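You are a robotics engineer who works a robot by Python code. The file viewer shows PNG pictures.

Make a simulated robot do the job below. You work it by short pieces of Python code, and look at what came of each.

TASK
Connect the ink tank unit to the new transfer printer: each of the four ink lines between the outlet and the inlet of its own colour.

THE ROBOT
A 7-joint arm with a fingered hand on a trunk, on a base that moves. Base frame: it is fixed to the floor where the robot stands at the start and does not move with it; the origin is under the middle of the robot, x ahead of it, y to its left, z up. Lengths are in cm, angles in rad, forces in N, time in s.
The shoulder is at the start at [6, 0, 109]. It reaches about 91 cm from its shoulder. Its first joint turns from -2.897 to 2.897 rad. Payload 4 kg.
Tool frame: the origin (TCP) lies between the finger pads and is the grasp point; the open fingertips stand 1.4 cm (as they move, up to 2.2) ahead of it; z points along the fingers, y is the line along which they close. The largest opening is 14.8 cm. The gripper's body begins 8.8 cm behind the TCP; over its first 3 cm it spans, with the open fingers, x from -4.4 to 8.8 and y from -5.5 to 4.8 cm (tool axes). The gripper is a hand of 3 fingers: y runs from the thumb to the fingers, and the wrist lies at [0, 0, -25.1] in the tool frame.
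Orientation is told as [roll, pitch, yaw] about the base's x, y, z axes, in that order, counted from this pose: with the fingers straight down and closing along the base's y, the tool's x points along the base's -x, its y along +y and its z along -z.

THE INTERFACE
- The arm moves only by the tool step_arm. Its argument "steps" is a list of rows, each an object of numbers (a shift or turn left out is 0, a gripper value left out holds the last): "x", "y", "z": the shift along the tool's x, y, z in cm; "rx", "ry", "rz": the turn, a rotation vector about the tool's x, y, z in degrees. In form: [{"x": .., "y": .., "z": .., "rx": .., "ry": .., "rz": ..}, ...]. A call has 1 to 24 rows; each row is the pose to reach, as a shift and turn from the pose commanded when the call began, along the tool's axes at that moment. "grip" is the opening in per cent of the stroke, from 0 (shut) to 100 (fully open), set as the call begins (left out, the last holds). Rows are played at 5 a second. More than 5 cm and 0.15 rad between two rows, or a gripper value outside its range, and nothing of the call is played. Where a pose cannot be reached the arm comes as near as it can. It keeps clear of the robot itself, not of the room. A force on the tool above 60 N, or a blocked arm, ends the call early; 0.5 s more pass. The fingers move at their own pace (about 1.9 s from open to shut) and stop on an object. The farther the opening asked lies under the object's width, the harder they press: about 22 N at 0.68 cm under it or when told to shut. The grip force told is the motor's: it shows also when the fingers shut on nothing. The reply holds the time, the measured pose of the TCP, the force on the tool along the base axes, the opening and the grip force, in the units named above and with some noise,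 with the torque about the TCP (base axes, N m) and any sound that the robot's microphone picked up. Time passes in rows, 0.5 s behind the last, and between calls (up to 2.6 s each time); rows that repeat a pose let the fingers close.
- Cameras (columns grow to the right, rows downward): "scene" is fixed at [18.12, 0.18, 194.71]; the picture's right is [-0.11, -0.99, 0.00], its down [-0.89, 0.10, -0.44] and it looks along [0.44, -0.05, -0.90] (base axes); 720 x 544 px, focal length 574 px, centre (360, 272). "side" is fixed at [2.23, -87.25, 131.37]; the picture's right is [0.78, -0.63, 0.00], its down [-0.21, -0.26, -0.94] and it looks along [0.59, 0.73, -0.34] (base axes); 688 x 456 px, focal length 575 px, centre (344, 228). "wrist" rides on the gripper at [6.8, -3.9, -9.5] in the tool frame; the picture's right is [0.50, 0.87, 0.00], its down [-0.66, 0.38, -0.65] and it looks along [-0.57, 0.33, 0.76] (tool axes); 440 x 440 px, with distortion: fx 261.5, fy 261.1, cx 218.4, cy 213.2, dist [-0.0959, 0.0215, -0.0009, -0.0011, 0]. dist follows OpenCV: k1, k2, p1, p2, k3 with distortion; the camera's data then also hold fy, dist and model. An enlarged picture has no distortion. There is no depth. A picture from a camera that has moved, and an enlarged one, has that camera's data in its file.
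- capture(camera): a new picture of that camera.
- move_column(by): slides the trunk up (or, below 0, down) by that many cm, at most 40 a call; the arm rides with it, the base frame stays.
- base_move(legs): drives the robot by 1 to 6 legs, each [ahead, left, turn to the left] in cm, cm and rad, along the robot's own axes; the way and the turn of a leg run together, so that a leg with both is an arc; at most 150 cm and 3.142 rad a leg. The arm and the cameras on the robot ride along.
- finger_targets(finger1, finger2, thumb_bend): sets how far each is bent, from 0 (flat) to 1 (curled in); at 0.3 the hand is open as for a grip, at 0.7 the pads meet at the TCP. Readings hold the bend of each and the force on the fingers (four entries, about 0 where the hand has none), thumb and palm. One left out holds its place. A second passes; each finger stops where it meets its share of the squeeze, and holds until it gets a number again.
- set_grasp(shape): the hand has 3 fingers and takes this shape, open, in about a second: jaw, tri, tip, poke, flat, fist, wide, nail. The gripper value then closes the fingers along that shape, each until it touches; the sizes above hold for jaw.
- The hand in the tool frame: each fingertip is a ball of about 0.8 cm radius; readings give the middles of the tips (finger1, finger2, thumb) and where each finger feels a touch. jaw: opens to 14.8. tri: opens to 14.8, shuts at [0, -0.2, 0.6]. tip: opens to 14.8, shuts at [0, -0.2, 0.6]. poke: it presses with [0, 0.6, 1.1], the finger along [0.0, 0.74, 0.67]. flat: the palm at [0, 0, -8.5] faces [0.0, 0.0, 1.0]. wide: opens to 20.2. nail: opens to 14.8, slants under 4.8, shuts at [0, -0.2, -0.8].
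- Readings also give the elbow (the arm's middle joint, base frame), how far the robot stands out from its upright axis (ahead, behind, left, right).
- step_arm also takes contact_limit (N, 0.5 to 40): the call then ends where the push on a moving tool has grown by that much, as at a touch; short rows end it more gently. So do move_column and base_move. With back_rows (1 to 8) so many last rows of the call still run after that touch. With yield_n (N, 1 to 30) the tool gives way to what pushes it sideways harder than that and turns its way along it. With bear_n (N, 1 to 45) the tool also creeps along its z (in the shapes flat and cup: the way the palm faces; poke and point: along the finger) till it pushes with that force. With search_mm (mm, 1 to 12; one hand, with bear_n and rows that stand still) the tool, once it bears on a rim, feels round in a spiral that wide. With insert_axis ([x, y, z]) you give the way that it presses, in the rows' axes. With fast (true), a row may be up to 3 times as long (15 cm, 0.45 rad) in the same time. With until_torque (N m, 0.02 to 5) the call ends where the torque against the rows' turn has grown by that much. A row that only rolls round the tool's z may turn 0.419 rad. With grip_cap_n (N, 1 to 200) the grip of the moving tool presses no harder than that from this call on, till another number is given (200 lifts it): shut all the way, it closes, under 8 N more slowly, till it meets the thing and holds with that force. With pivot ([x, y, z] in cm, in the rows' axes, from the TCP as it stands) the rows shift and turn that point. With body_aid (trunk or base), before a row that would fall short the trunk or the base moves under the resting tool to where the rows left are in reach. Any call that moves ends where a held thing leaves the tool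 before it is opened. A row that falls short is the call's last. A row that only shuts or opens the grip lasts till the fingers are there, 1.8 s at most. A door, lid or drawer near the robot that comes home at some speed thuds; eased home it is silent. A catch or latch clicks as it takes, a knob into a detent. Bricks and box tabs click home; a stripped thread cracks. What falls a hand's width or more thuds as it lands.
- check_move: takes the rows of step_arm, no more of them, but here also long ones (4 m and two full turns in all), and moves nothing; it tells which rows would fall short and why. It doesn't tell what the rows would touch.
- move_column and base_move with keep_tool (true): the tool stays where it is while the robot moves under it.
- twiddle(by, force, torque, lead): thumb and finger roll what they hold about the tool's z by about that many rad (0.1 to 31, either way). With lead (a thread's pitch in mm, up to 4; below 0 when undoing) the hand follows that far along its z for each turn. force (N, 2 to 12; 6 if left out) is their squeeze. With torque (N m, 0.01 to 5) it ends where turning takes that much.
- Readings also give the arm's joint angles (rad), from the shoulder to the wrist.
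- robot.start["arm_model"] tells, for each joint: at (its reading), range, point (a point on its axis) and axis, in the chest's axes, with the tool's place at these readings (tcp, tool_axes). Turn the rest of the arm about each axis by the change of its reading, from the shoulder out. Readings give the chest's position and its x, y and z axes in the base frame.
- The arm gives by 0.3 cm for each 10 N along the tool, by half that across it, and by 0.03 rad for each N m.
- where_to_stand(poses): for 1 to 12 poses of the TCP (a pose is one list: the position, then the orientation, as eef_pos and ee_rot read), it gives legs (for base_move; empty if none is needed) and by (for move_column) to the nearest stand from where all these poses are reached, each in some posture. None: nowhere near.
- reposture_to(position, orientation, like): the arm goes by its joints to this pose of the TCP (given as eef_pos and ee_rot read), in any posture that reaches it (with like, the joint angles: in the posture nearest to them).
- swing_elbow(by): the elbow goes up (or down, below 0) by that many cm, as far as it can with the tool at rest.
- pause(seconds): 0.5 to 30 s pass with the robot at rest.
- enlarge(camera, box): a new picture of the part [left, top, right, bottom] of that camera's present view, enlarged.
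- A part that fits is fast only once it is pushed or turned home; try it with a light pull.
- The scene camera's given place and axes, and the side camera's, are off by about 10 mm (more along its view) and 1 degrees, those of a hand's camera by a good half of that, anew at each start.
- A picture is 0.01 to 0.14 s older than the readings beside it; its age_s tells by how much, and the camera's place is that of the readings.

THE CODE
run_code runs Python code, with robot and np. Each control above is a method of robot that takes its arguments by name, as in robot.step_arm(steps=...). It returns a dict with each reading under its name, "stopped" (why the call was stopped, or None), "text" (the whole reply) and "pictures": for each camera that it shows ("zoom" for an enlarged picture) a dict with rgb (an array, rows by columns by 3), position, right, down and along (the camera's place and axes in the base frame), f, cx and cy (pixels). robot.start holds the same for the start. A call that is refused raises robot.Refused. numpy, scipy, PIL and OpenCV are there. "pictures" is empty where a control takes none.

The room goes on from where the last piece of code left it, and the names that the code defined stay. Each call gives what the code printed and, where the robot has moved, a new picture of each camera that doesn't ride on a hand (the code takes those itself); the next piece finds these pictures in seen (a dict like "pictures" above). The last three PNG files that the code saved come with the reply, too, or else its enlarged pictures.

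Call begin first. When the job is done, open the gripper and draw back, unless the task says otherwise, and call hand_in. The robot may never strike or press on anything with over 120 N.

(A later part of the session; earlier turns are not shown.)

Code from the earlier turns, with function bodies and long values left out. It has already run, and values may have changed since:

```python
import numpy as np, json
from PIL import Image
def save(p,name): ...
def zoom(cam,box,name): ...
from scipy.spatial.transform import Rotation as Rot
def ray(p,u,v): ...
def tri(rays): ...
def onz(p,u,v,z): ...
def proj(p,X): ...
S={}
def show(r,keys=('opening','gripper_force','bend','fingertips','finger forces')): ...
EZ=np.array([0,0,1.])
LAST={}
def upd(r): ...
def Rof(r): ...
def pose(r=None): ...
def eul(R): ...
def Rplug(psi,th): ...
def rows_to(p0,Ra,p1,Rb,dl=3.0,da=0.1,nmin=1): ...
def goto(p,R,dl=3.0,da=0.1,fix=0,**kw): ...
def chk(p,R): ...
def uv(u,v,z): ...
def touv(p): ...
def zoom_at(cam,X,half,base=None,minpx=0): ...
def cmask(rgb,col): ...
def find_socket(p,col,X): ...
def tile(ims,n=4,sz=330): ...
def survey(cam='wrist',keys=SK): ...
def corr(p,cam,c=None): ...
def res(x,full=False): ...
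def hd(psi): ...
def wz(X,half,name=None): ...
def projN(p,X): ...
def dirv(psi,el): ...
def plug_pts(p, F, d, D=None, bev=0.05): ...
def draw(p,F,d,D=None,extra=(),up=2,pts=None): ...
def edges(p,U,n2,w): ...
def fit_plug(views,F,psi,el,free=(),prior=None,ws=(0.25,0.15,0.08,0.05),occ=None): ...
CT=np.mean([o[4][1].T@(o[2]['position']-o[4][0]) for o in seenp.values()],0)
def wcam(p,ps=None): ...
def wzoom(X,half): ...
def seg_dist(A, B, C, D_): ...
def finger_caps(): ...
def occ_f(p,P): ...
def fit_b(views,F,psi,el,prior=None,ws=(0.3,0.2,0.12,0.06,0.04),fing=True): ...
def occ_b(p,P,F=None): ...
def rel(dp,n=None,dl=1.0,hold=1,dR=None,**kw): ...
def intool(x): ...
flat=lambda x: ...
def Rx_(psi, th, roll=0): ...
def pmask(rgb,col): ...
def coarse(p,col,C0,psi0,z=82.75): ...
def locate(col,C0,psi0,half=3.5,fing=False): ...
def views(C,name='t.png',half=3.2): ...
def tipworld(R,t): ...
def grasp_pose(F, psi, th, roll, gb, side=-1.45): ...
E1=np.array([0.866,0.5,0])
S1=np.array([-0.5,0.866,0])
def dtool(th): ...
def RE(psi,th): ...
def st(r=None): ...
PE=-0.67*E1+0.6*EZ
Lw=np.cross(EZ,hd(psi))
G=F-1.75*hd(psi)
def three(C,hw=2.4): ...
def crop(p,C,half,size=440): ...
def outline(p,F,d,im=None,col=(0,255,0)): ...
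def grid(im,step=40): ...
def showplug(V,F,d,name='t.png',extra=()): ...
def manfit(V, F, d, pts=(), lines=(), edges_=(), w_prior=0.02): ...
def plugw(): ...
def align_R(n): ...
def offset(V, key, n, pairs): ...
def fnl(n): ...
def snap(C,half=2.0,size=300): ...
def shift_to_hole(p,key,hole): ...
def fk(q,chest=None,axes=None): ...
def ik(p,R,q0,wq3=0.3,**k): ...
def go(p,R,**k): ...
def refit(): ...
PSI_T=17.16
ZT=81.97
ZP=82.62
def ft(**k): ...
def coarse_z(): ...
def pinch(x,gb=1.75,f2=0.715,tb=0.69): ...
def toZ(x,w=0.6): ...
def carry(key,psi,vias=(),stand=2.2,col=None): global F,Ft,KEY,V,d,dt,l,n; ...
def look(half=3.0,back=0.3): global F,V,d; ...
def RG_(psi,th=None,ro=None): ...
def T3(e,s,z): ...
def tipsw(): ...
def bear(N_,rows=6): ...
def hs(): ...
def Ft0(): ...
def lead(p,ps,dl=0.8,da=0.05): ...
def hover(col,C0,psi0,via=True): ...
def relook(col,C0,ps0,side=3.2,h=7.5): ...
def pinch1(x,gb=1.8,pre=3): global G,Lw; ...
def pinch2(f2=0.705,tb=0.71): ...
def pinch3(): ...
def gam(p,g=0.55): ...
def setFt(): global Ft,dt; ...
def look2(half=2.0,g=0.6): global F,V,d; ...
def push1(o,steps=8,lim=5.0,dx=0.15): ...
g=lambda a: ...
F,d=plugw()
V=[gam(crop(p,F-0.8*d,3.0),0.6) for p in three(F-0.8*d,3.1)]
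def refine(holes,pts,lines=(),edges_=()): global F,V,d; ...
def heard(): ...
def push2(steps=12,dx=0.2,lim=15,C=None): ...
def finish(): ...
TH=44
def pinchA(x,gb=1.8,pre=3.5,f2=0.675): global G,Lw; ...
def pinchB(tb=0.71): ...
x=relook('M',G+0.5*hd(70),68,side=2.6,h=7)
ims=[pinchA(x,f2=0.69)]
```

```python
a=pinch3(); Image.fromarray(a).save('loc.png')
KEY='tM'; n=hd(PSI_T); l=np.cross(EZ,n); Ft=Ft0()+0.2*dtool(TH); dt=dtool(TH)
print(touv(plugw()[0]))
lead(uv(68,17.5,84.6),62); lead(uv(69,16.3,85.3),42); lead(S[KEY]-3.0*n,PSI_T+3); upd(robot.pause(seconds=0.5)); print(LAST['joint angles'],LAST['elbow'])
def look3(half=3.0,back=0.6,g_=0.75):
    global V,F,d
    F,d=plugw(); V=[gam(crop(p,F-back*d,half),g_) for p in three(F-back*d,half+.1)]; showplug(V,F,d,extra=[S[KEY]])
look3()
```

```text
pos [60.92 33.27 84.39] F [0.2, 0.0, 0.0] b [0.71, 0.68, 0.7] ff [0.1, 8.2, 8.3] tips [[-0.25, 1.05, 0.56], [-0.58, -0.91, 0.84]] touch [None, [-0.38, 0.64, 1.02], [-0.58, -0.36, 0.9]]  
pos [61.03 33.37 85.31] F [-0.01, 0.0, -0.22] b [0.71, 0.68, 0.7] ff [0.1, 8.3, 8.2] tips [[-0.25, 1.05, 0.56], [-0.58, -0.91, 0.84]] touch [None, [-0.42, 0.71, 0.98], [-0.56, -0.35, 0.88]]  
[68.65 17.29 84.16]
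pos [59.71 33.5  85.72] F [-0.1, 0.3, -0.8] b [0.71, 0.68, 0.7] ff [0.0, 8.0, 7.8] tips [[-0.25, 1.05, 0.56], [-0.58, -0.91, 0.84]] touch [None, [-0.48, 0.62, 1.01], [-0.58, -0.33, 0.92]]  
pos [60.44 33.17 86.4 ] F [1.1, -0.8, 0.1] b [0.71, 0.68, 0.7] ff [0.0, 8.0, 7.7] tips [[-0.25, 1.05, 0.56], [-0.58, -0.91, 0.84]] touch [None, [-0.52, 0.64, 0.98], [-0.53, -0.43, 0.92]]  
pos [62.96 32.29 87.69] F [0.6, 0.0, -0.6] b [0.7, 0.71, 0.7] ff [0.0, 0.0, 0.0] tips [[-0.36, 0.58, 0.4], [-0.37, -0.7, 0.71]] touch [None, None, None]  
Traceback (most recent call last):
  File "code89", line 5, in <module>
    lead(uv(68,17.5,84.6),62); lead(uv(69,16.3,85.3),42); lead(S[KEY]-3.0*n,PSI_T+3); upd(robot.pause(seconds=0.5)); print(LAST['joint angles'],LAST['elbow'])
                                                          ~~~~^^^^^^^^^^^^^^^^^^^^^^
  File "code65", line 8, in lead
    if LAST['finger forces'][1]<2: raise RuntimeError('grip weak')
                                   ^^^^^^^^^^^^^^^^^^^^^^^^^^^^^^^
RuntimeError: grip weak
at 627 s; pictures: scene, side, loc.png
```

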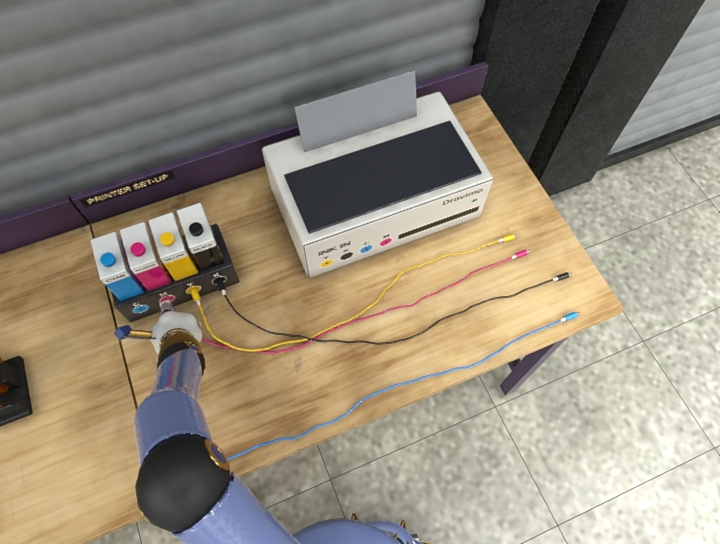

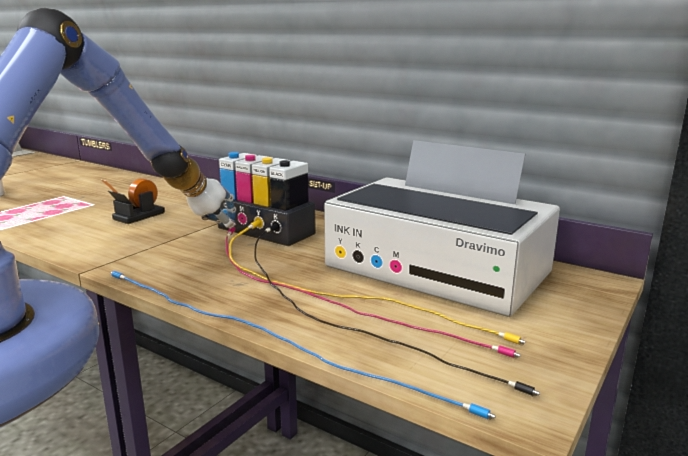

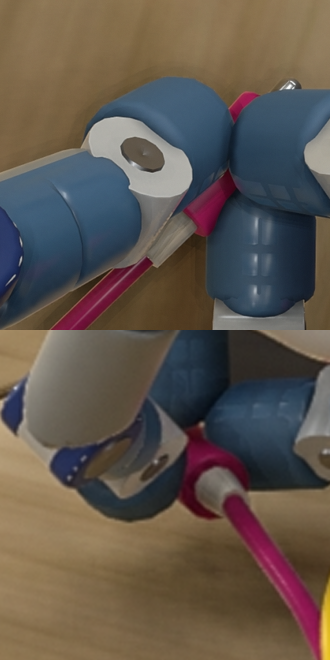

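```python
import inspect
P,R=pose()
go(P+5*EZ-1.0*hd(17),R,dl=1,contact_limit=4); ft(finger1=0.715,finger2=0.58,thumb_bend=0.55); upd(robot.pause(seconds=0.5)); st()
w=robot.capture(camera='wrist')['pictures']['wrist']; save(w,'w.png')
C=uv(68,15,ZP)
V=three(C,7)
sc=corr(zoom_at('scene',uv(58,12,ZP),20),'scene'); save(sc,'sc.png')
sd_=corr(zoom_at('side',uv(66,14,ZP+2),10),'side'); save(sd_,'sd.png')
```

```text
pose error 0.32 0.42
pos [62.15 32.23 92.52] F [-0.11, 0.13, -0.14] b [0.71, 0.57, 0.55] ff [0.0, 0.0, 0.1] tips [[-1.62, 2.75, 0.58], [-1.77, -3.12, 0.58]] touch [None, None, None]
at 631 s; pictures: scene, side, w.png, sc.png, sd.png
```

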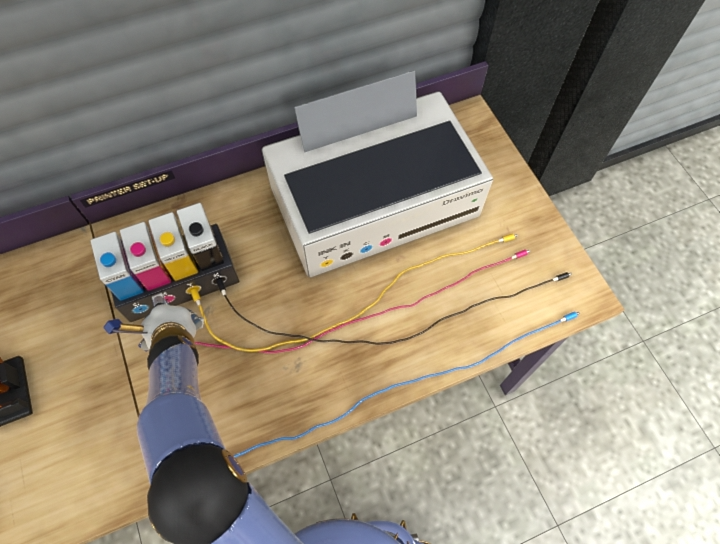

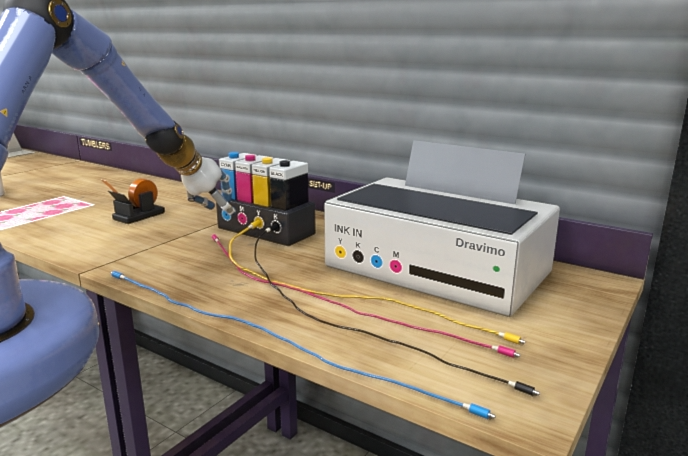

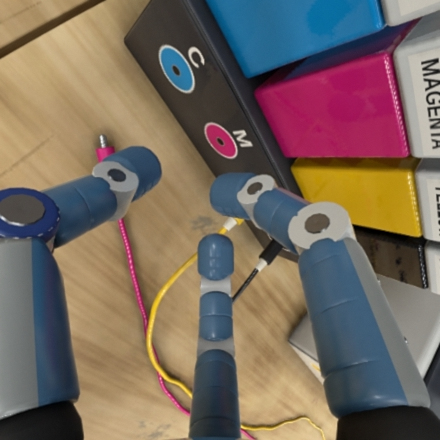

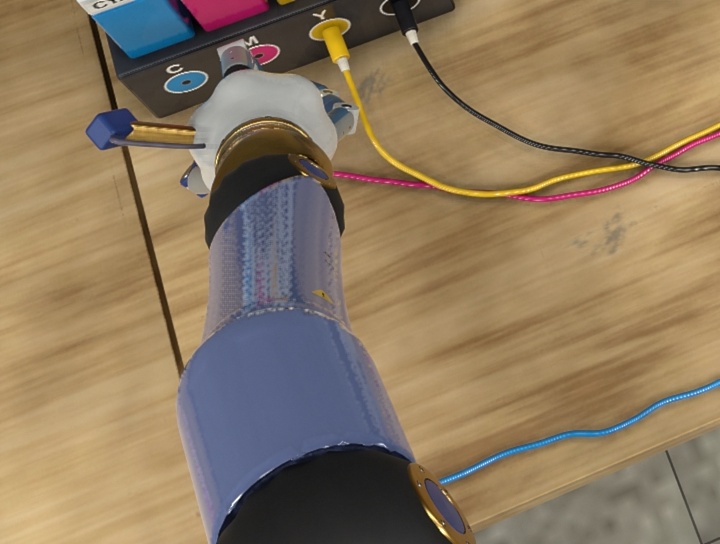

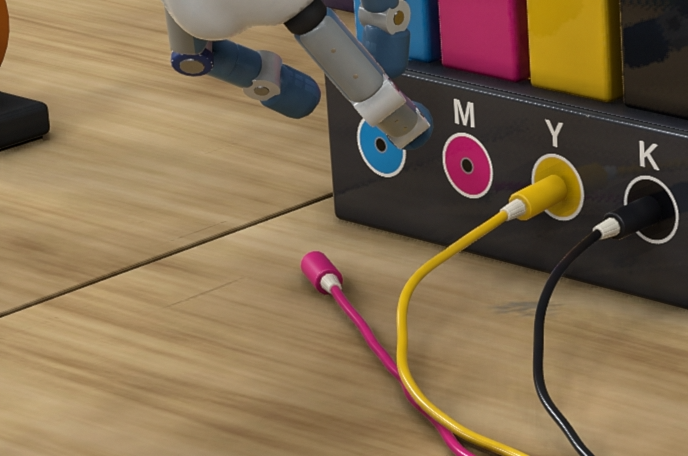

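```python
sd_=corr(zoom_at('side',uv(66,14,ZP+2),10),'side')
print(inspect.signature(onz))
A=onz(sd_,315,264,ZP); B=onz(sd_,333,287,ZP); print(A,B,touv(A),touv(B),np.degrees(np.arctan2(*(A-B)[1::-1])))
TH=55; RO=0
C0=(A+B)/2+0.4*(A-B)/np.linalg.norm(A-B); ps0=np.degrees(np.arctan2(*(A-B)[1::-1]))
print(chk(C0+7.5*EZ+3.2*np.cross(EZ,hd(ps0))-0.8*hd(ps0),RG_(ps0)))
```

```text
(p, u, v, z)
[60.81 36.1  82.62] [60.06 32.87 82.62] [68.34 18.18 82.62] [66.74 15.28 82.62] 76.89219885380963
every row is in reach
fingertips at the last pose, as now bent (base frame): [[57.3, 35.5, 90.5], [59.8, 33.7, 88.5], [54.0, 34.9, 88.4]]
at 631 s; pictures: scene, side, 1344_zoom.png
```

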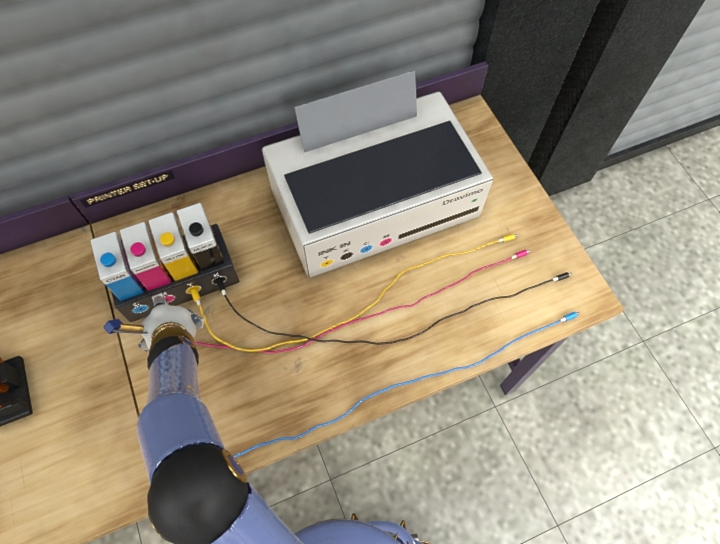

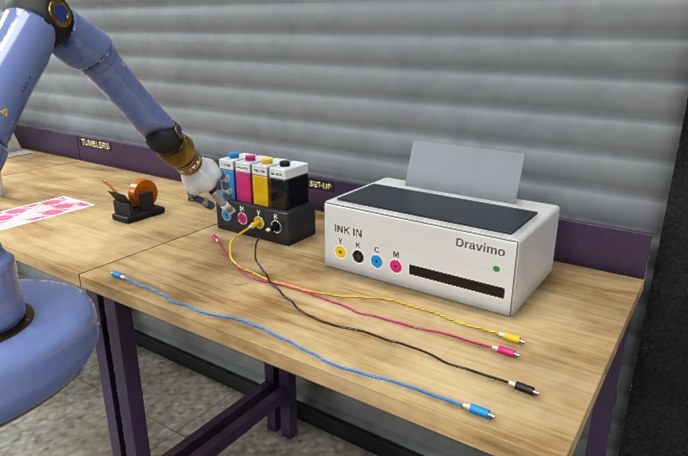

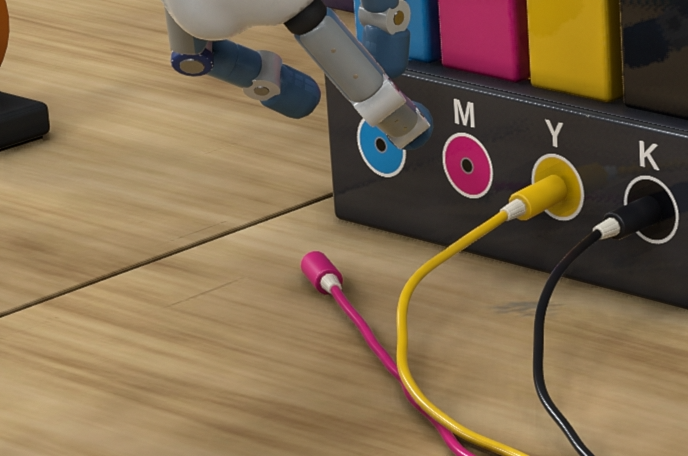

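```python
x=relook('M',C0,ps0,side=3.2,h=7.5); print(x,LAST['joint angles'])
```

```text
plug M [60.91 36.32 82.27 77.9   0.  ] iou 0.9 sd [0.02 0.01 0.03 0.15 0.  ]
front at [68.24 18.31 82.62]
[60.67 36.2  82.62 77.9   0.  ] [-0.028, 0.873, 0.379, 1.702, -1.756, -0.564, 1.848]
at 636 s; pictures: scene, side, w.png, loc.png
```

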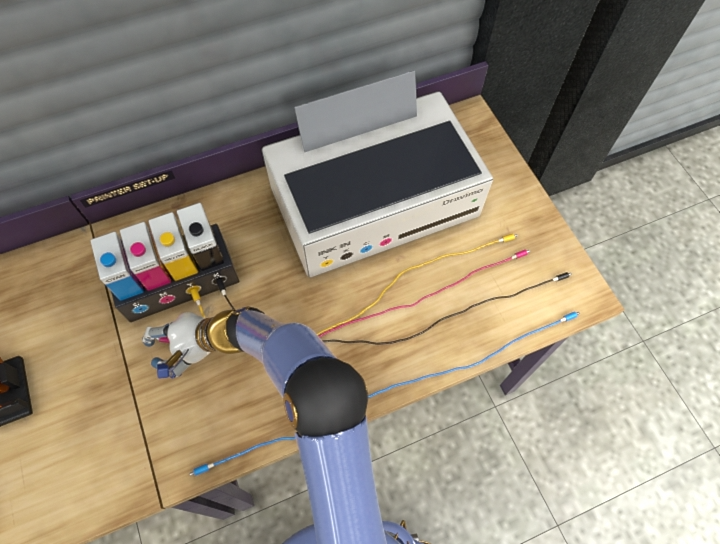

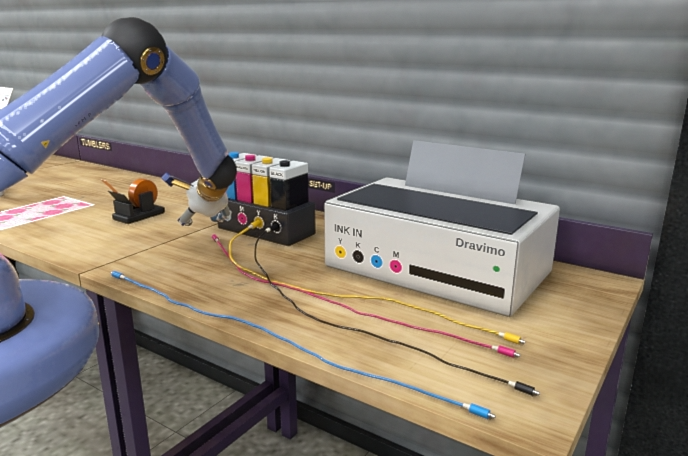

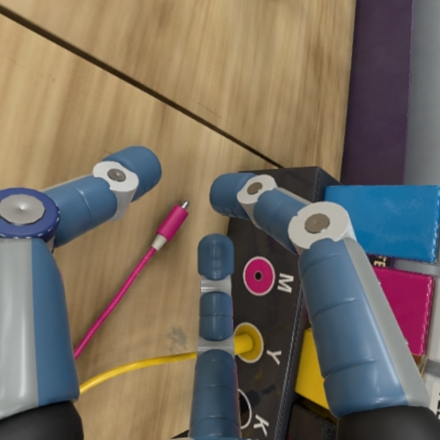

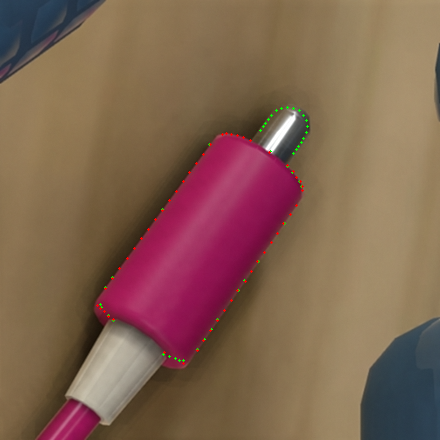

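```python
def tipsES():
    return [np.round([np.dot(v,E1),np.dot(v,S1),v[2]],2).tolist() for v in LAST['fingertips']]
def pinchV1(x,gb=1.75,f2=0.70,tb=0.71,lift=0.5):
    global G
    F=x[:3].copy(); psi=x[3]; R=RE(psi,TH); G=F-gb*hd(psi); G[2]=ZP
    ft(finger1=0.715,finger2=0.63,thumb_bend=0.63)
    P=pose()[0]; h=(P+R@PE-G)[2]
    if h>4: go(G+4*EZ-R@PE,R,dl=1.2,contact_limit=4)
    go(G+2.4*EZ-R@PE,R,dl=0.8,fix=1,contact_limit=4); go(G+1.1*EZ-R@PE,R,dl=0.4,contact_limit=4); st()
    rel([0,0,-1.1],n=22,contact_limit=2); st(); hs()
    a=snap(G,3,330)
    ft(finger2=0.66,thumb_bend=0.66)
    rel([0,0,-0.6],n=12,contact_limit=2.5); st(); hs()
    ft(finger2=f2,thumb_bend=tb); upd(robot.pause(seconds=0.5)); st(); hs()
    b=snap(G,3,330)
    rel([0,0,lift],n=3); st(); hs()
    c=snap(G+lift*EZ,3,330)
    Image.fromarray(np.hstack([a,b,c])).save('t.png')
pinchV1(x)
for i in range(3):
    upd(robot.pause(seconds=2)); st()
print(LAST['text'])
```

```text
pose error 0.37 0.09
pos [60.07 34.45 84.79] F [0.4, -0.4, 0.5] b [0.71, 0.63, 0.63] ff [0.0, 0.0, 0.0] tips [[-1.05, 1.77, 0.61], [-1.03, -1.78, 0.67]] touch [None, None, None]  
pos [59.95 34.45 84.18] F [0.8, -0.1, 1.4] b [0.71, 0.63, 0.62] ff [0.0, 0.0, 1.4] tips [[-1.05, 1.77, 0.61], [-1.02, -1.84, 0.49]] touch [None, None, [-1.58, -1.64, 1.56]] STOP stopped in row 18: the force on the tool changed by as much as was ask 
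tip heights [2.44, 1.0, 1.1]
pos [60.11 34.39 83.85] F [0.9, -1.1, 2.5] b [0.71, 0.67, 0.64] ff [0.1, 1.0, 2.7] tips [[-0.79, 1.16, 0.69], [-0.83, -1.44, 0.44]] touch [None, [-0.94, 0.68, 0.71], [-1.15, -1.19, 1.16]] STOP stopped in row 8: the force on the tool changed by as much as was aske 
tip heights [2.11, 0.83, 0.95]
pos [60.17 34.53 83.88] F [1.23, 0.85, 3.22] b [0.71, 0.66, 0.69] ff [0.1, 8.6, 8.3] tips [[-0.41, 1.16, 1.03], [-0.39, -0.66, 0.4]] touch [None, [-0.57, 0.65, 0.91], [-0.5, -0.3, 0.66]]  
tip heights [2.21, 0.99, 1.36]
pos [60.2  34.28 84.41] F [-0.6, -0.1, -1.1] b [0.71, 0.66, 0.68] ff [0.0, 7.6, 8.2] tips [[-0.65, 1.19, 0.99], [-0.49, -0.72, 0.44]] touch [None, [-0.72, 0.63, 1.0], [-0.77, -0.45, 0.91]]  
tip heights [2.74, 1.34, 1.79]
pos [60.2  34.3  84.39] F [-0.09, 0.03, -0.17] b [0.71, 0.66, 0.68] ff [0.0, 7.6, 8.2] tips [[-0.65, 1.19, 0.99], [-0.49, -0.72, 0.44]] touch [None, [-0.69, 0.64, 1.0], [-0.71, -0.47, 0.91]]  
pos [60.21 34.3  84.38] F [-0.03, 0.04, -0.37] b [0.71, 0.66, 0.68] ff [0.0, 7.6, 8.2] tips [[-0.65, 1.19, 0.99], [-0.49, -0.72, 0.44]] touch [None, [-0.67, 0.68, 0.99], [-0.71, -0.47, 0.89]]  
pos [60.21 34.3  84.38] F [-0.03, -0.24, -0.06] b [0.71, 0.66, 0.68] ff [0.1, 7.6, 8.2] tips [[-0.65, 1.19, 0.99], [-0.49, -0.72, 0.44]] touch [None, [-0.66, 0.65, 0.97], [-0.72, -0.39, 0.98]]  
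time_s: 657.9
eef_pos: [60.21, 34.3, 84.38]
ee_rot: [0.625, 0.791, -0.989]
ft_force: [-0.1, 0.9, 0.5]
mean force: [-0.03, -0.24, -0.06]
torque: [0.01, 0.04, 0.03]
opening: 0.01
gripper_force: 7.8
shape: fingers
bend: [0.71, 0.66, 0.68]
finger forces: [0.1, 7.6, 0.0, 0.0, 8.2, 0.0]
fingertips: [[0.58, 0.38, 0.47], [-1.16, 0.7, 0.99], [-0.06, -0.87, 0.44]]
touch: [-, [-0.9, 0.23, 0.97], [-0.43, -0.7, 0.98]]
joint angles: [-0.056, 1.056, 0.325, 1.522, -1.801, -0.613, 1.833]
elbow: [36.91, 2.82, 122.62]
trunk travel left (down, up): [-52.6, 6.4]
robot x, y, heading: [-0.06, -0.12, 0.004]
stands out: [64.2, 28.5, 36.4, 26.1]
chest position: [0.08, 0.0, 109.03]
chest axes: [[1.0, 0.0, -0.0001], [0.0, 1.0, -0.0001], [0.0001, 0.0001, 1.0]]
at 658 s; pictures: scene, side, t.png
```

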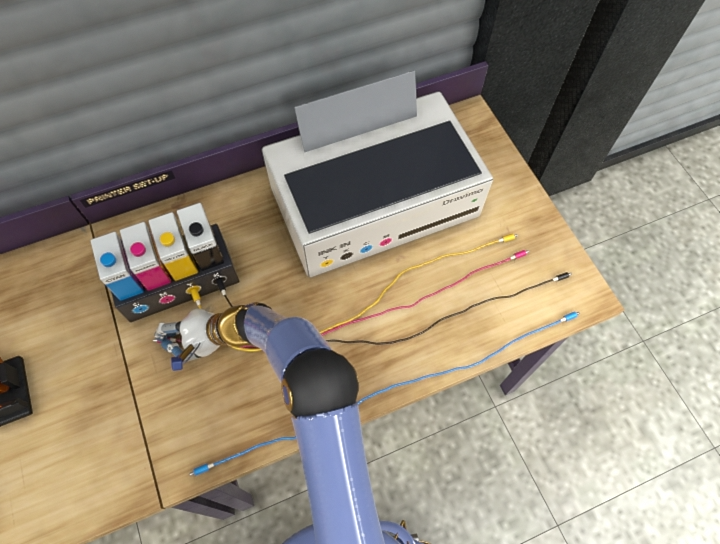

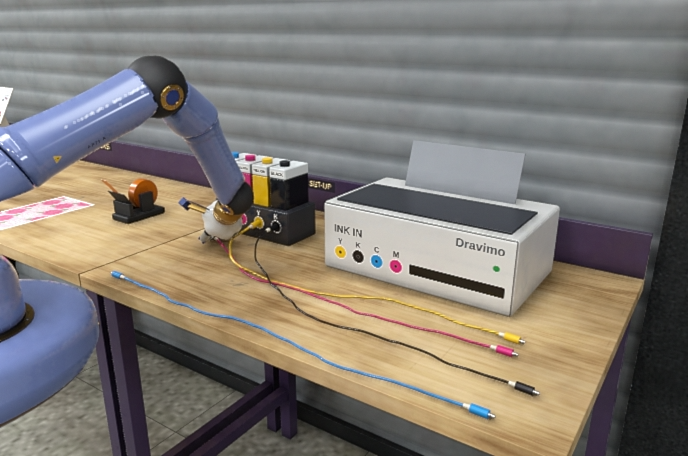

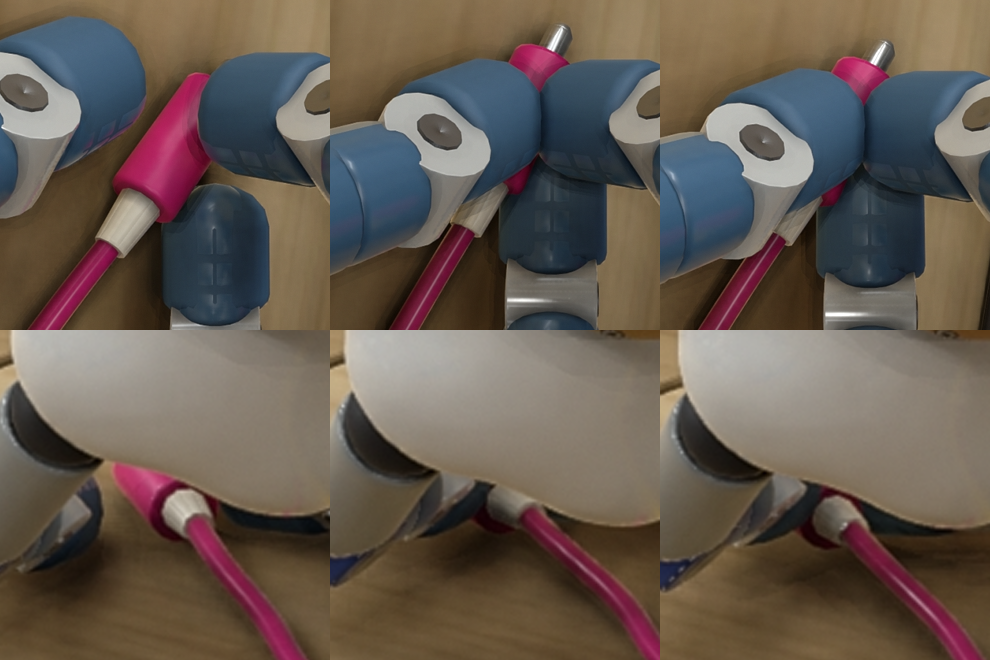

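```python
def gap():
    t=np.array(LAST['fingertips']); tc=LAST['touch']
    s='gap %.2f'%np.linalg.norm(t[1]-t[2])
    if tc[1] is not None and tc[2] is not None: s+=' touchgap %.2f'%np.linalg.norm(np.array(tc[1])-np.array(tc[2]))
    print(s,[round(float(t[2]-ZT),2) for t in tipsw()])
gap()
P,R=pose(); psi=x[3]; piv=(tipsw()[1]+tipsw()[2])/2-0.4*EZ
dR=Rot.from_rotvec(hd(psi)*np.radians(-10)).as_matrix()
go(piv+dR@(P-piv),dR@R,dl=0.5,da=0.05); st(); gap()
ims=[snap(G,3,330)]
rel([0,0,-0.9],n=12,contact_limit=3); st(); gap()
for i in range(4):
    rel([0,0,-0.25],n=2,hold=3,contact_limit=8); st(); gap()
    if fnl(hd(psi))[2]>9: break
ims.append(snap(G,3,330))
rel([0,0,1.2],n=6,hold=3); st(); gap()
ims.append(snap(G,3,330)); Image.fromarray(np.hstack(ims)).save('t.png')
```

```text
gap 1.99 touchgap 1.04 [2.71, 1.31, 1.76]
pos [59.9  34.37 84.31] F [-0.3, -0.2, 1.5] b [0.71, 0.66, 0.68] ff [0.0, 7.6, 8.4] tips [[-0.65, 1.19, 0.99], [-0.49, -0.72, 0.44]] touch [None, [-0.74, 0.59, 1.01], [-0.63, -0.39, 1.02]]  
gap 1.99 touchgap 0.98 [2.64, 1.46, 1.57]
pos [60.08 34.49 84.03] F [-0.4, 1.0, 2.8] b [0.71, 0.66, 0.68] ff [0.0, 8.3, 9.5] tips [[-0.65, 1.19, 0.99], [-0.45, -0.65, 0.5]] touch [None, [-0.73, 0.62, 0.95], [-0.7, -0.44, 1.01]] STOP stopped in row 7: the force on the tool changed by as much as was aske 
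gap 1.92 touchgap 1.06 [2.36, 1.18, 1.3]
pos [59.99 34.57 84.02] F [-0.58, -0.83, 5.67] b [0.71, 0.66, 0.68] ff [0.0, 9.3, 10.6] tips [[-0.65, 1.19, 0.99], [-0.38, -0.73, 0.37]] touch [None, [-0.73, 0.59, 1.02], [-0.64, -0.38, 0.9]]  
gap 2.03 touchgap 0.99 [2.35, 1.17, 1.41]
pos [59.95 34.48 83.83] F [-0.41, -0.15, 7.55] b [0.71, 0.66, 0.68] ff [0.0, 9.8, 11.4] tips [[-0.48, 1.17, 0.95], [-0.38, -0.73, 0.37]] touch [None, [-0.49, 0.69, 0.89], [-0.64, -0.33, 0.82]]  
gap 1.99 touchgap 1.03 [2.16, 1.14, 1.22]
pos [59.84 34.49 83.84] F [-0.48, -0.51, 11.46] b [0.71, 0.66, 0.69] ff [0.1, 11.0, 13.9] tips [[-0.37, 1.29, 0.87], [-0.31, -0.68, 0.4]] touch [None, [-0.51, 0.76, 0.84], [-0.54, -0.34, 0.68]]  
gap 2.03 touchgap 1.11 [2.21, 1.31, 1.27]
pos [60.02 34.51 84.66] F [0.05, -0.29, 0.14] b [0.71, 0.66, 0.68] ff [0.1, 8.1, 9.4] tips [[-0.56, 1.23, 1.04], [-0.38, -0.73, 0.53]] touch [None, [-0.61, 0.6, 0.99], [-0.72, -0.37, 0.99]]  
gap 2.03 touchgap 0.97 [2.98, 1.86, 1.96]
at 667 s; pictures: scene, side, t.png
```

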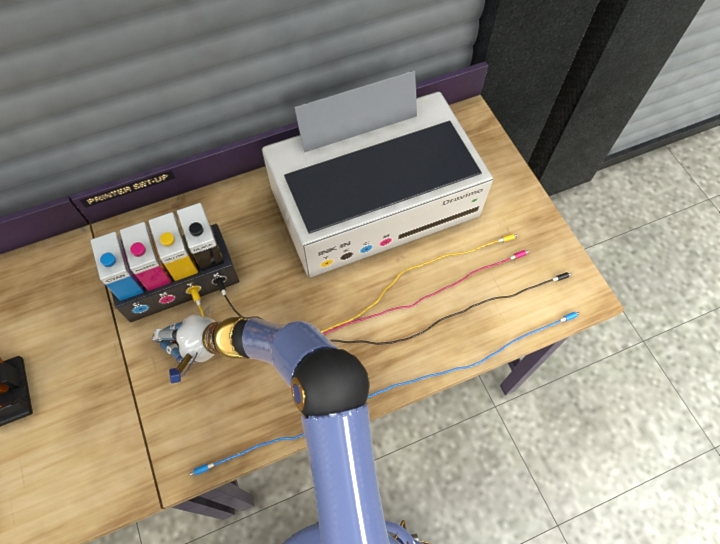

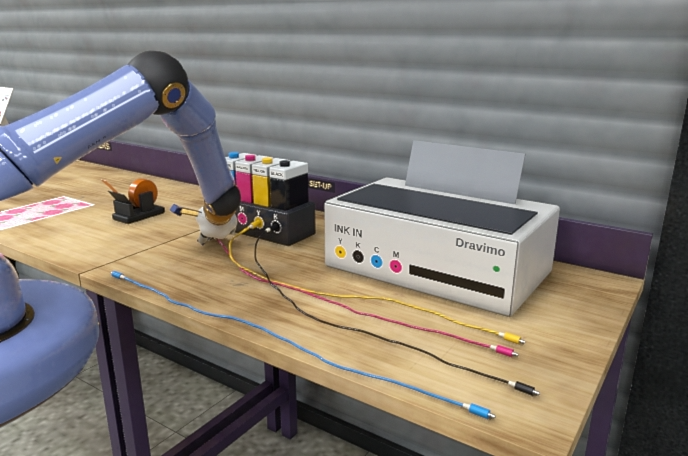

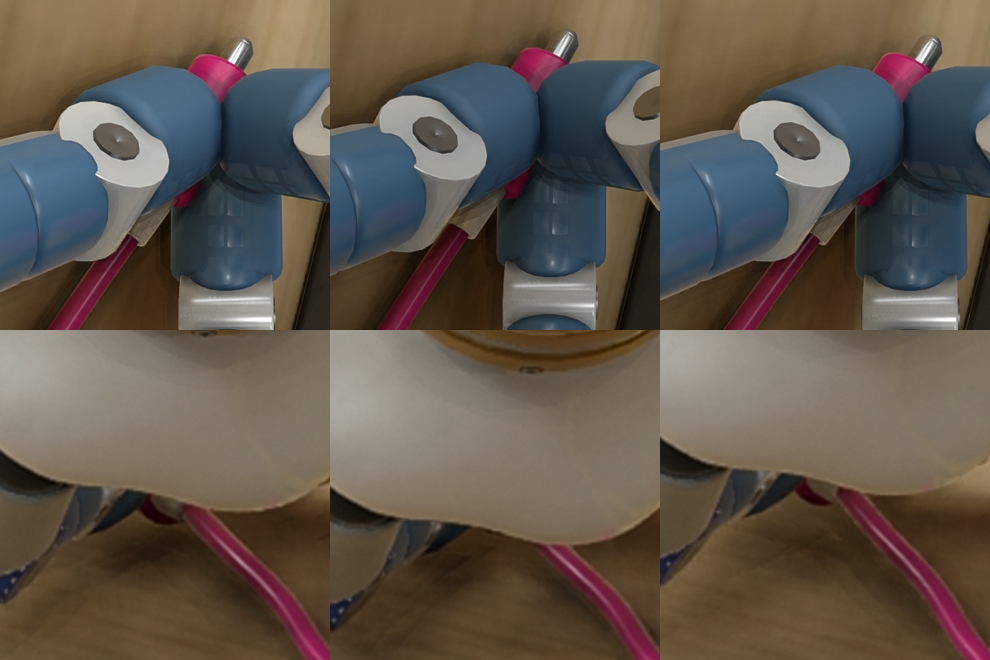

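```python
w=robot.capture(camera='wrist')['pictures']['wrist']; save(w,'w.png')
P,R=pose(); wc=wcam(w)
for nm,px in [('distal',(258,187)),('middle',(318,223)),('base',(385,425))]:
    o,r=ray(wc,*px); o=R.T@(o-P); r=R.T@r
    for off in (-0.75,-0.95):
        t=(off-o@S1)/(r@S1); X=o+t*r; print(nm,off,round(X@E1,2),round(X[2],2))
am=robot.start['arm_model']; print([j['range'] for j in am['joints']] if isinstance(am,dict) and 'joints' in am else am)
print(CT)
```

```text
distal -0.75 2.46 -0.76
distal -0.95 2.52 -1.04
middle -0.75 4.03 -3.71
middle -0.95 4.03 -3.9
base -0.75 3.83 -8.56
base -0.95 3.84 -8.58
{'at': [-0.66968, -0.16354, -1.4399, 1.58458, -0.16214, 1.57848, -2.34049], 'range': [[-2.86234, 2.86234], [-1.46608, 2.05949], [-2.56563, 2.56563], [0.03491, 2.56563], [-2.86234, 2.86234], [-2.00713, 2.00713], [-3.00197, 3.00197]], 'point': [[6.0, 0.0, -16.17], [6.0, 0.0, 0.02], [4.71, -1.02, 9.98], [4.32, -5.95, 33.31], [11.32, -13.55, 36.99], [27.11, -28.86, 37.16], [27.11, -28.86, 30.16]], 'axis': [[0.0, 0.0, -1.0], [-0.6207, 0.7841, 0.0], [-0.1276, -0.101, 0.9867], [0.686, 0.7095, 0.1614], [0.718, -0.696, 0.0077], [0.696, 0.718, -0.0001], [0.0, -0.0001, -1.0]], 'slides': [False, False, False, False, False, False, False], 'tcp': [27.11, -28.86, 12.09], 'tool_axes': [[-1.0, 0.0001, 0.0], [0.0001, 1.0, -0.0001], [0.0, -0.0001, -1.0]]}
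[ 6.71 -3.8  -9.5 ]
at 667 s; pictures: w.png
```

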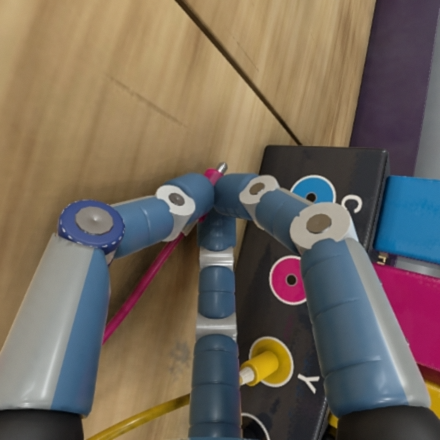

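```python
rel([0,0,-1.0],n=12,contact_limit=2); st(); gap()
ft(finger1=0.69,finger2=0.672,thumb_bend=0.672); st(); gap()
for i in range(6):
    rel([0,0,-0.15],n=2,hold=2,contact_limit=8); st(); gap()
    if fnl(hd(psi))[2]>4.5: break
ims=[snap(G,3,330)]
Image.fromarray(np.hstack(ims)).save('t.png')
```

```text
pos [59.86 34.5  84.07] F [0.2, 0.6, 1.7] b [0.71, 0.66, 0.68] ff [0.1, 8.6, 9.8] tips [[-0.63, 1.16, 0.9], [-0.39, -0.7, 0.44]] touch [None, [-0.77, 0.59, 0.95], [-0.64, -0.43, 0.96]] STOP stopped in row 9: the force on the tool changed by as much as was aske 
gap 1.93 touchgap 1.03 [2.39, 1.28, 1.42]
pos [59.86 34.5  84.03] F [-0.06, 0.34, 0.72] b [0.69, 0.65, 0.68] ff [0.0, 0.5, 0.5] tips [[-0.82, 1.38, 0.68], [-0.57, -1.01, 0.59]] touch [None, [-1.01, 0.77, 0.71], [-0.92, -0.5, 0.71]]  
gap 2.40 touchgap 1.27 [2.51, 1.25, 1.09]
pos [59.94 34.48 83.73] F [0.22, 0.02, -0.18] b [0.69, 0.67, 0.7] ff [0.1, 2.4, 2.4] tips [[-0.46, 1.42, 0.36], [-0.52, -0.78, 0.64]] touch [None, [-0.77, 0.84, 0.83], [-0.72, -0.19, 0.7]]  
gap 2.22 touchgap 1.04 [2.21, 1.43, 0.84]
pos [59.94 34.49 83.71] F [0.68, 0.45, 1.89] b [0.69, 0.68, 0.69] ff [0.0, 2.0, 3.1] tips [[-0.54, 1.29, 0.24], [-0.51, -0.93, 0.58]] touch [None, [-0.63, 0.8, 1.02], [-0.84, -0.5, 0.9]] STOP stopped in row 4: the held thing left the tool; the commanded pose is  
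gap 2.25 touchgap 1.32 [2.19, 1.39, 0.84]
pos [59.96 34.51 83.8 ] F [1.01, 1.2, 3.41] b [0.69, 0.69, 0.67] ff [0.0, 1.8, 2.1] tips [[-0.4, 1.26, 0.17], [-0.59, -0.91, 0.53]] touch [None, [-0.67, 0.82, 0.9], [-0.82, -0.45, 0.63]] STOP stopped in row 4: the held thing left the tool; the commanded pose is  
gap 2.20 touchgap 1.31 [2.28, 1.62, 0.9]
pos [59.93 34.52 83.75] F [-0.51, 0.39, 2.66] b [0.69, 0.68, 0.7] ff [0.0, 2.9, 4.9] tips [[-0.3, 1.35, 0.28], [-0.37, -0.71, 0.64]] touch [None, [-0.59, 0.93, 0.97], [-0.77, -0.51, 1.13]]  
gap 2.10 touchgap 1.45 [2.23, 1.61, 1.0]
pos [59.88 34.65 83.71] F [-1.84, -0.45, 5.64] b [0.69, 0.68, 0.7] ff [0.1, 3.5, 7.3] tips [[-0.29, 1.5, 0.25], [-0.37, -0.71, 0.64]] touch [None, [-0.61, 0.86, 1.02], [-0.74, -0.45, 1.09]]  
gap 2.24 touchgap 1.32 [2.19, 1.62, 0.96]
at 676 s; pictures: scene, side, t.png
```

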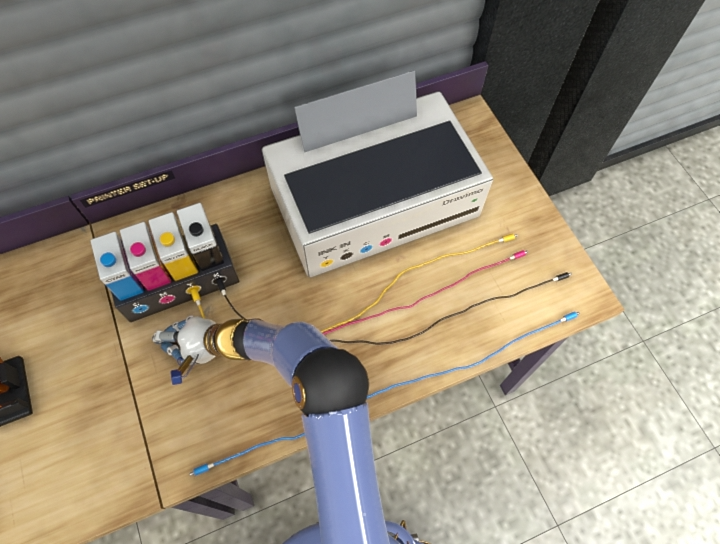

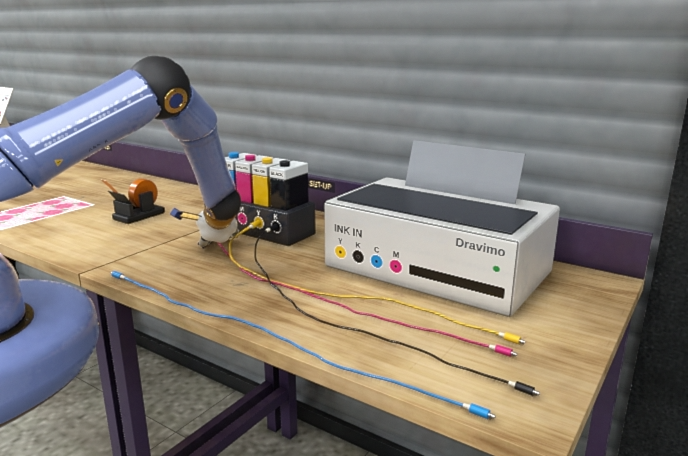

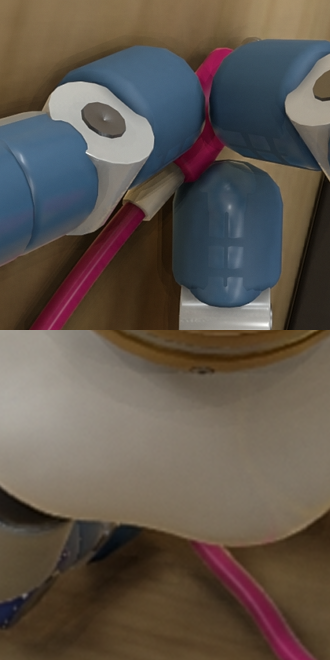

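```python
rel([0,0,0.3],n=2); ft(finger1=0.69,finger2=0.62,thumb_bend=0.63); rel([0,0,1.5],n=4)
RO=-5
x=relook('M',x[:3]-0.8*hd(x[3]),x[3],side=3.0,h=6.5)
def pinchT(x,gb=1.75,tb0=0.68,f20=0.62,f1=0.705,s0=0.3):
    global G
    F=x[:3].copy(); psi=x[3]; R=RG_(psi); G=F-gb*hd(psi); G[2]=ZP; PT=T3(-0.67,s0,0.6)
    ft(finger1=f1,finger2=f20,thumb_bend=tb0); st()
    P=pose()[0]; h=(P+R@PT-G)[2]
    if h>4.5: go(G+4*EZ-R@PT,R,dl=1.2,contact_limit=4)
    go(G+2.0*EZ-R@PT,R,dl=0.8,fix=1,contact_limit=4); upd(robot.pause(seconds=0.5))
    e=G-(pose()[0]+pose()[1]@PT); e[2]=-0.8; rel(e,n=4,hold=2,contact_limit=3); st(); gap()
    a=snap(G,3,330)
    rel([0,0,-1.3],n=20,contact_limit=1.8); st(); gap()
    b=snap(G,3,330)
    return [a,b]
ims=pinchT(x); Image.fromarray(np.hstack(ims)).save('t.png')
```

```text
plug M [61.48 36.87 82.54 75.37  0.  ] iou 0.9 sd [0.03 0.01 0.04 0.17 0.  ]
front at [69.11 18.73 82.62]
pos [57.39 35.22 89.09] F [0.02, 0.23, -0.18] b [0.7, 0.62, 0.68] ff [0.0, 0.1, 0.0] tips [[-1.17, 2.01, 0.67], [-0.57, -1.0, 0.56]] touch [None, None, None]  
pose error 0.31 0.29
pos [60.6  35.12 84.68] F [-0.48, -0.03, 0.54] b [0.7, 0.62, 0.68] ff [0.0, 0.0, 0.1] tips [[-1.17, 2.01, 0.67], [-0.57, -1.0, 0.56]] touch [None, None, None]  
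Traceback (most recent call last):
  File "code100", line 16, in <module>
    ims=pinchT(x); Image.fromarray(np.hstack(ims)).save('t.png')
  File "code100", line 11, in pinchT
    e=G-(pose()[0]+pose()[1]@PT); e[2]=-0.8; rel(e,n=4,hold=2,contact_limit=3); st(); gap()
                                                                                      ~~~^^
  File "code97", line 2, in gap
    t=np.array(LAST['fingertips']); tc=LAST['touch']
                                       ~~~~^^^^^^^^^
KeyError: 'touch'
at 691 s; pictures: scene, side, w.png, loc.png
```

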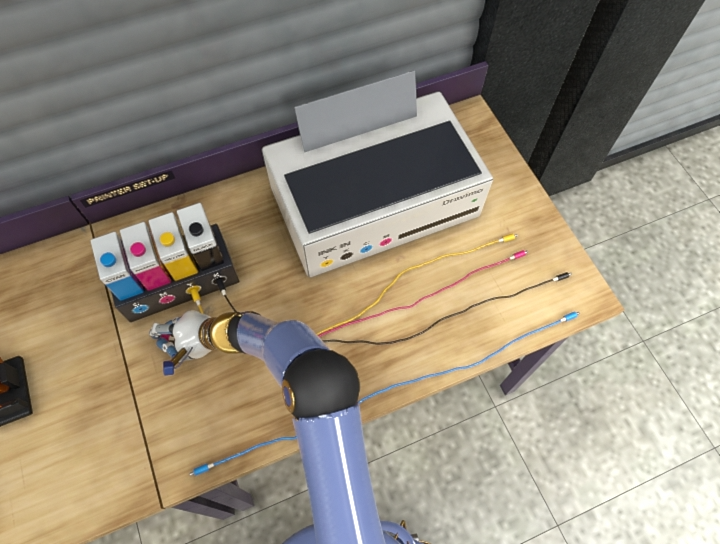

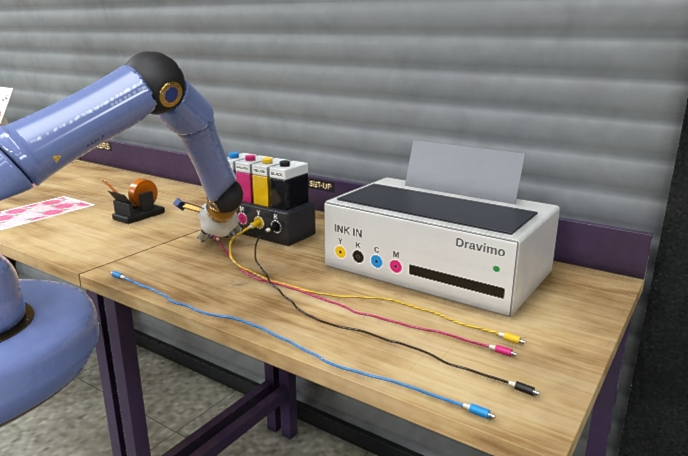

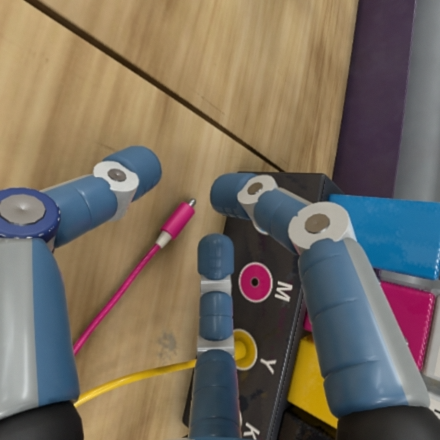

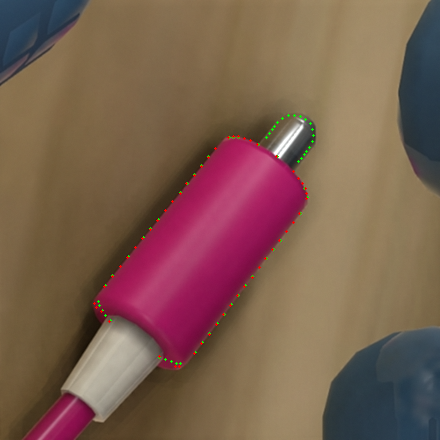

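```python
def gap():
    t=np.array(LAST['fingertips']); tc=LAST.get('touch') or [None]*3
    s='   gap %.2f'%np.linalg.norm(t[1]-t[2])
    if tc[1] is not None and tc[2] is not None: s+=' touchgap %.2f'%np.linalg.norm(np.array(tc[1])-np.array(tc[2]))
    print(s,[round(float(t[2]-ZT),2) for t in tipsw()])
gap(); ims=[snap(G,3,330)]
rel([0,0,-1.3],n=20,contact_limit=1.8); st(); gap(); ims.append(snap(G,3,330))
ft(finger2=0.655); st(); gap(); ims.append(snap(G,3,330))
Image.fromarray(np.hstack(ims)).save('t.png')
```

```text
gap 3.06 [2.95, 1.54, 1.83]
pos [60.69 35.11 83.94] F [0.2, 0.6, 4.1] b [0.7, 0.62, 0.68] ff [0.0, 4.0, 0.1] tips [[-1.17, 2.01, 0.67], [-0.57, -1.0, 0.56]] touch [None, [-1.65, 1.88, 1.34], None] STOP stopped in row 17: the force on the tool changed by as much as was ask 
   gap 3.06 [2.21, 0.81, 1.09]
pos [60.49 35.2  83.84] F [0.15, -0.66, 2.03] b [0.7, 0.63, 0.68] ff [0.0, 0.7, 0.5] tips [[-0.98, 1.74, 0.53], [-0.49, -0.72, 0.45]] touch [None, [-1.26, 1.62, 0.78], [-0.41, -0.33, 0.59]]  
   gap 2.52 touchgap 2.13 [2.19, 0.92, 1.15]
at 696 s; pictures: scene, side, t.png
```

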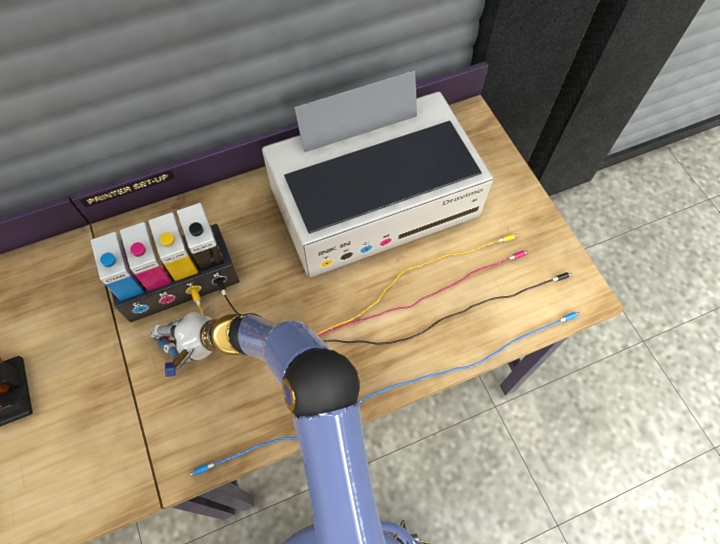

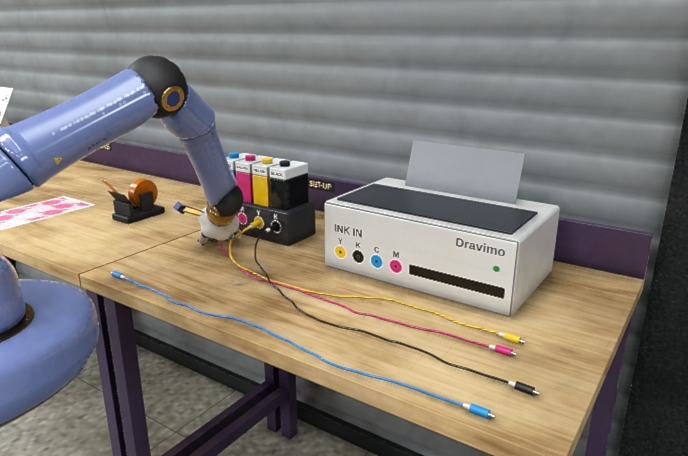

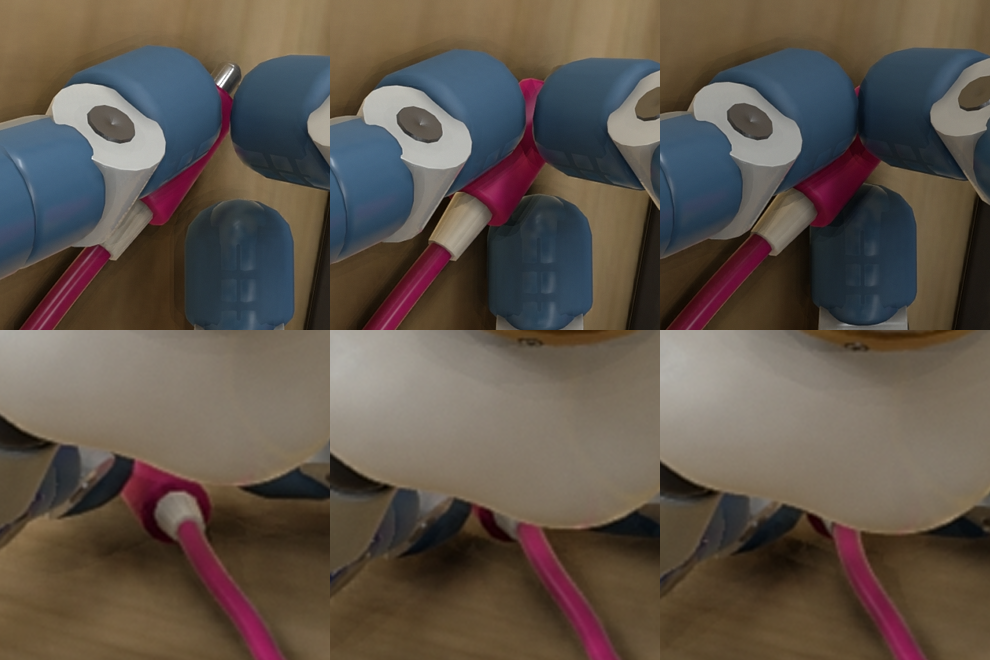

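```python
P,R=pose(); psi=x[3]; piv=tipsw()[1]
dR=Rot.from_rotvec(hd(psi)*np.radians(-5)).as_matrix()
go(piv+dR@(P-piv)+0.15*EZ,dR@R,dl=0.5,da=0.05); st(); gap()
ft(finger2=0.665); st(); gap(); ims=[snap(G,3,330)]
rel([0,0,-0.5],n=10,contact_limit=2); st(); gap(); ims.append(snap(G,3,330))
ft(finger2=0.70,thumb_bend=0.70); upd(robot.pause(seconds=0.5)); st(); gap(); ims.append(snap(G,3,330))
rel([0,0,0.6],n=3,hold=3); st(); gap(); ims.append(snap(G+0.6*EZ,3,330))
Image.fromarray(np.hstack(ims)).save('t.png')
```

```text
STOPPED stopped in row 3: the held thing left the tool; the commanded pose is now the measured one
Traceback (most recent call last):
  File "code102", line 3, in <module>
    go(piv+dR@(P-piv)+0.15*EZ,dR@R,dl=0.5,da=0.05); st(); gap()
    ~~^^^^^^^^^^^^^^^^^^^^^^^^^^^^^^^^^^^^^^^^^^^^
  File "code52", line 7, in go
    if r['stopped']: raise RuntimeError(r['stopped'])
                     ^^^^^^^^^^^^^^^^^^^^^^^^^^^^^^^^
RuntimeError: stopped in row 3: the held thing left the tool; the commanded pose is now the measured one
at 697 s; pictures: scene, side
```

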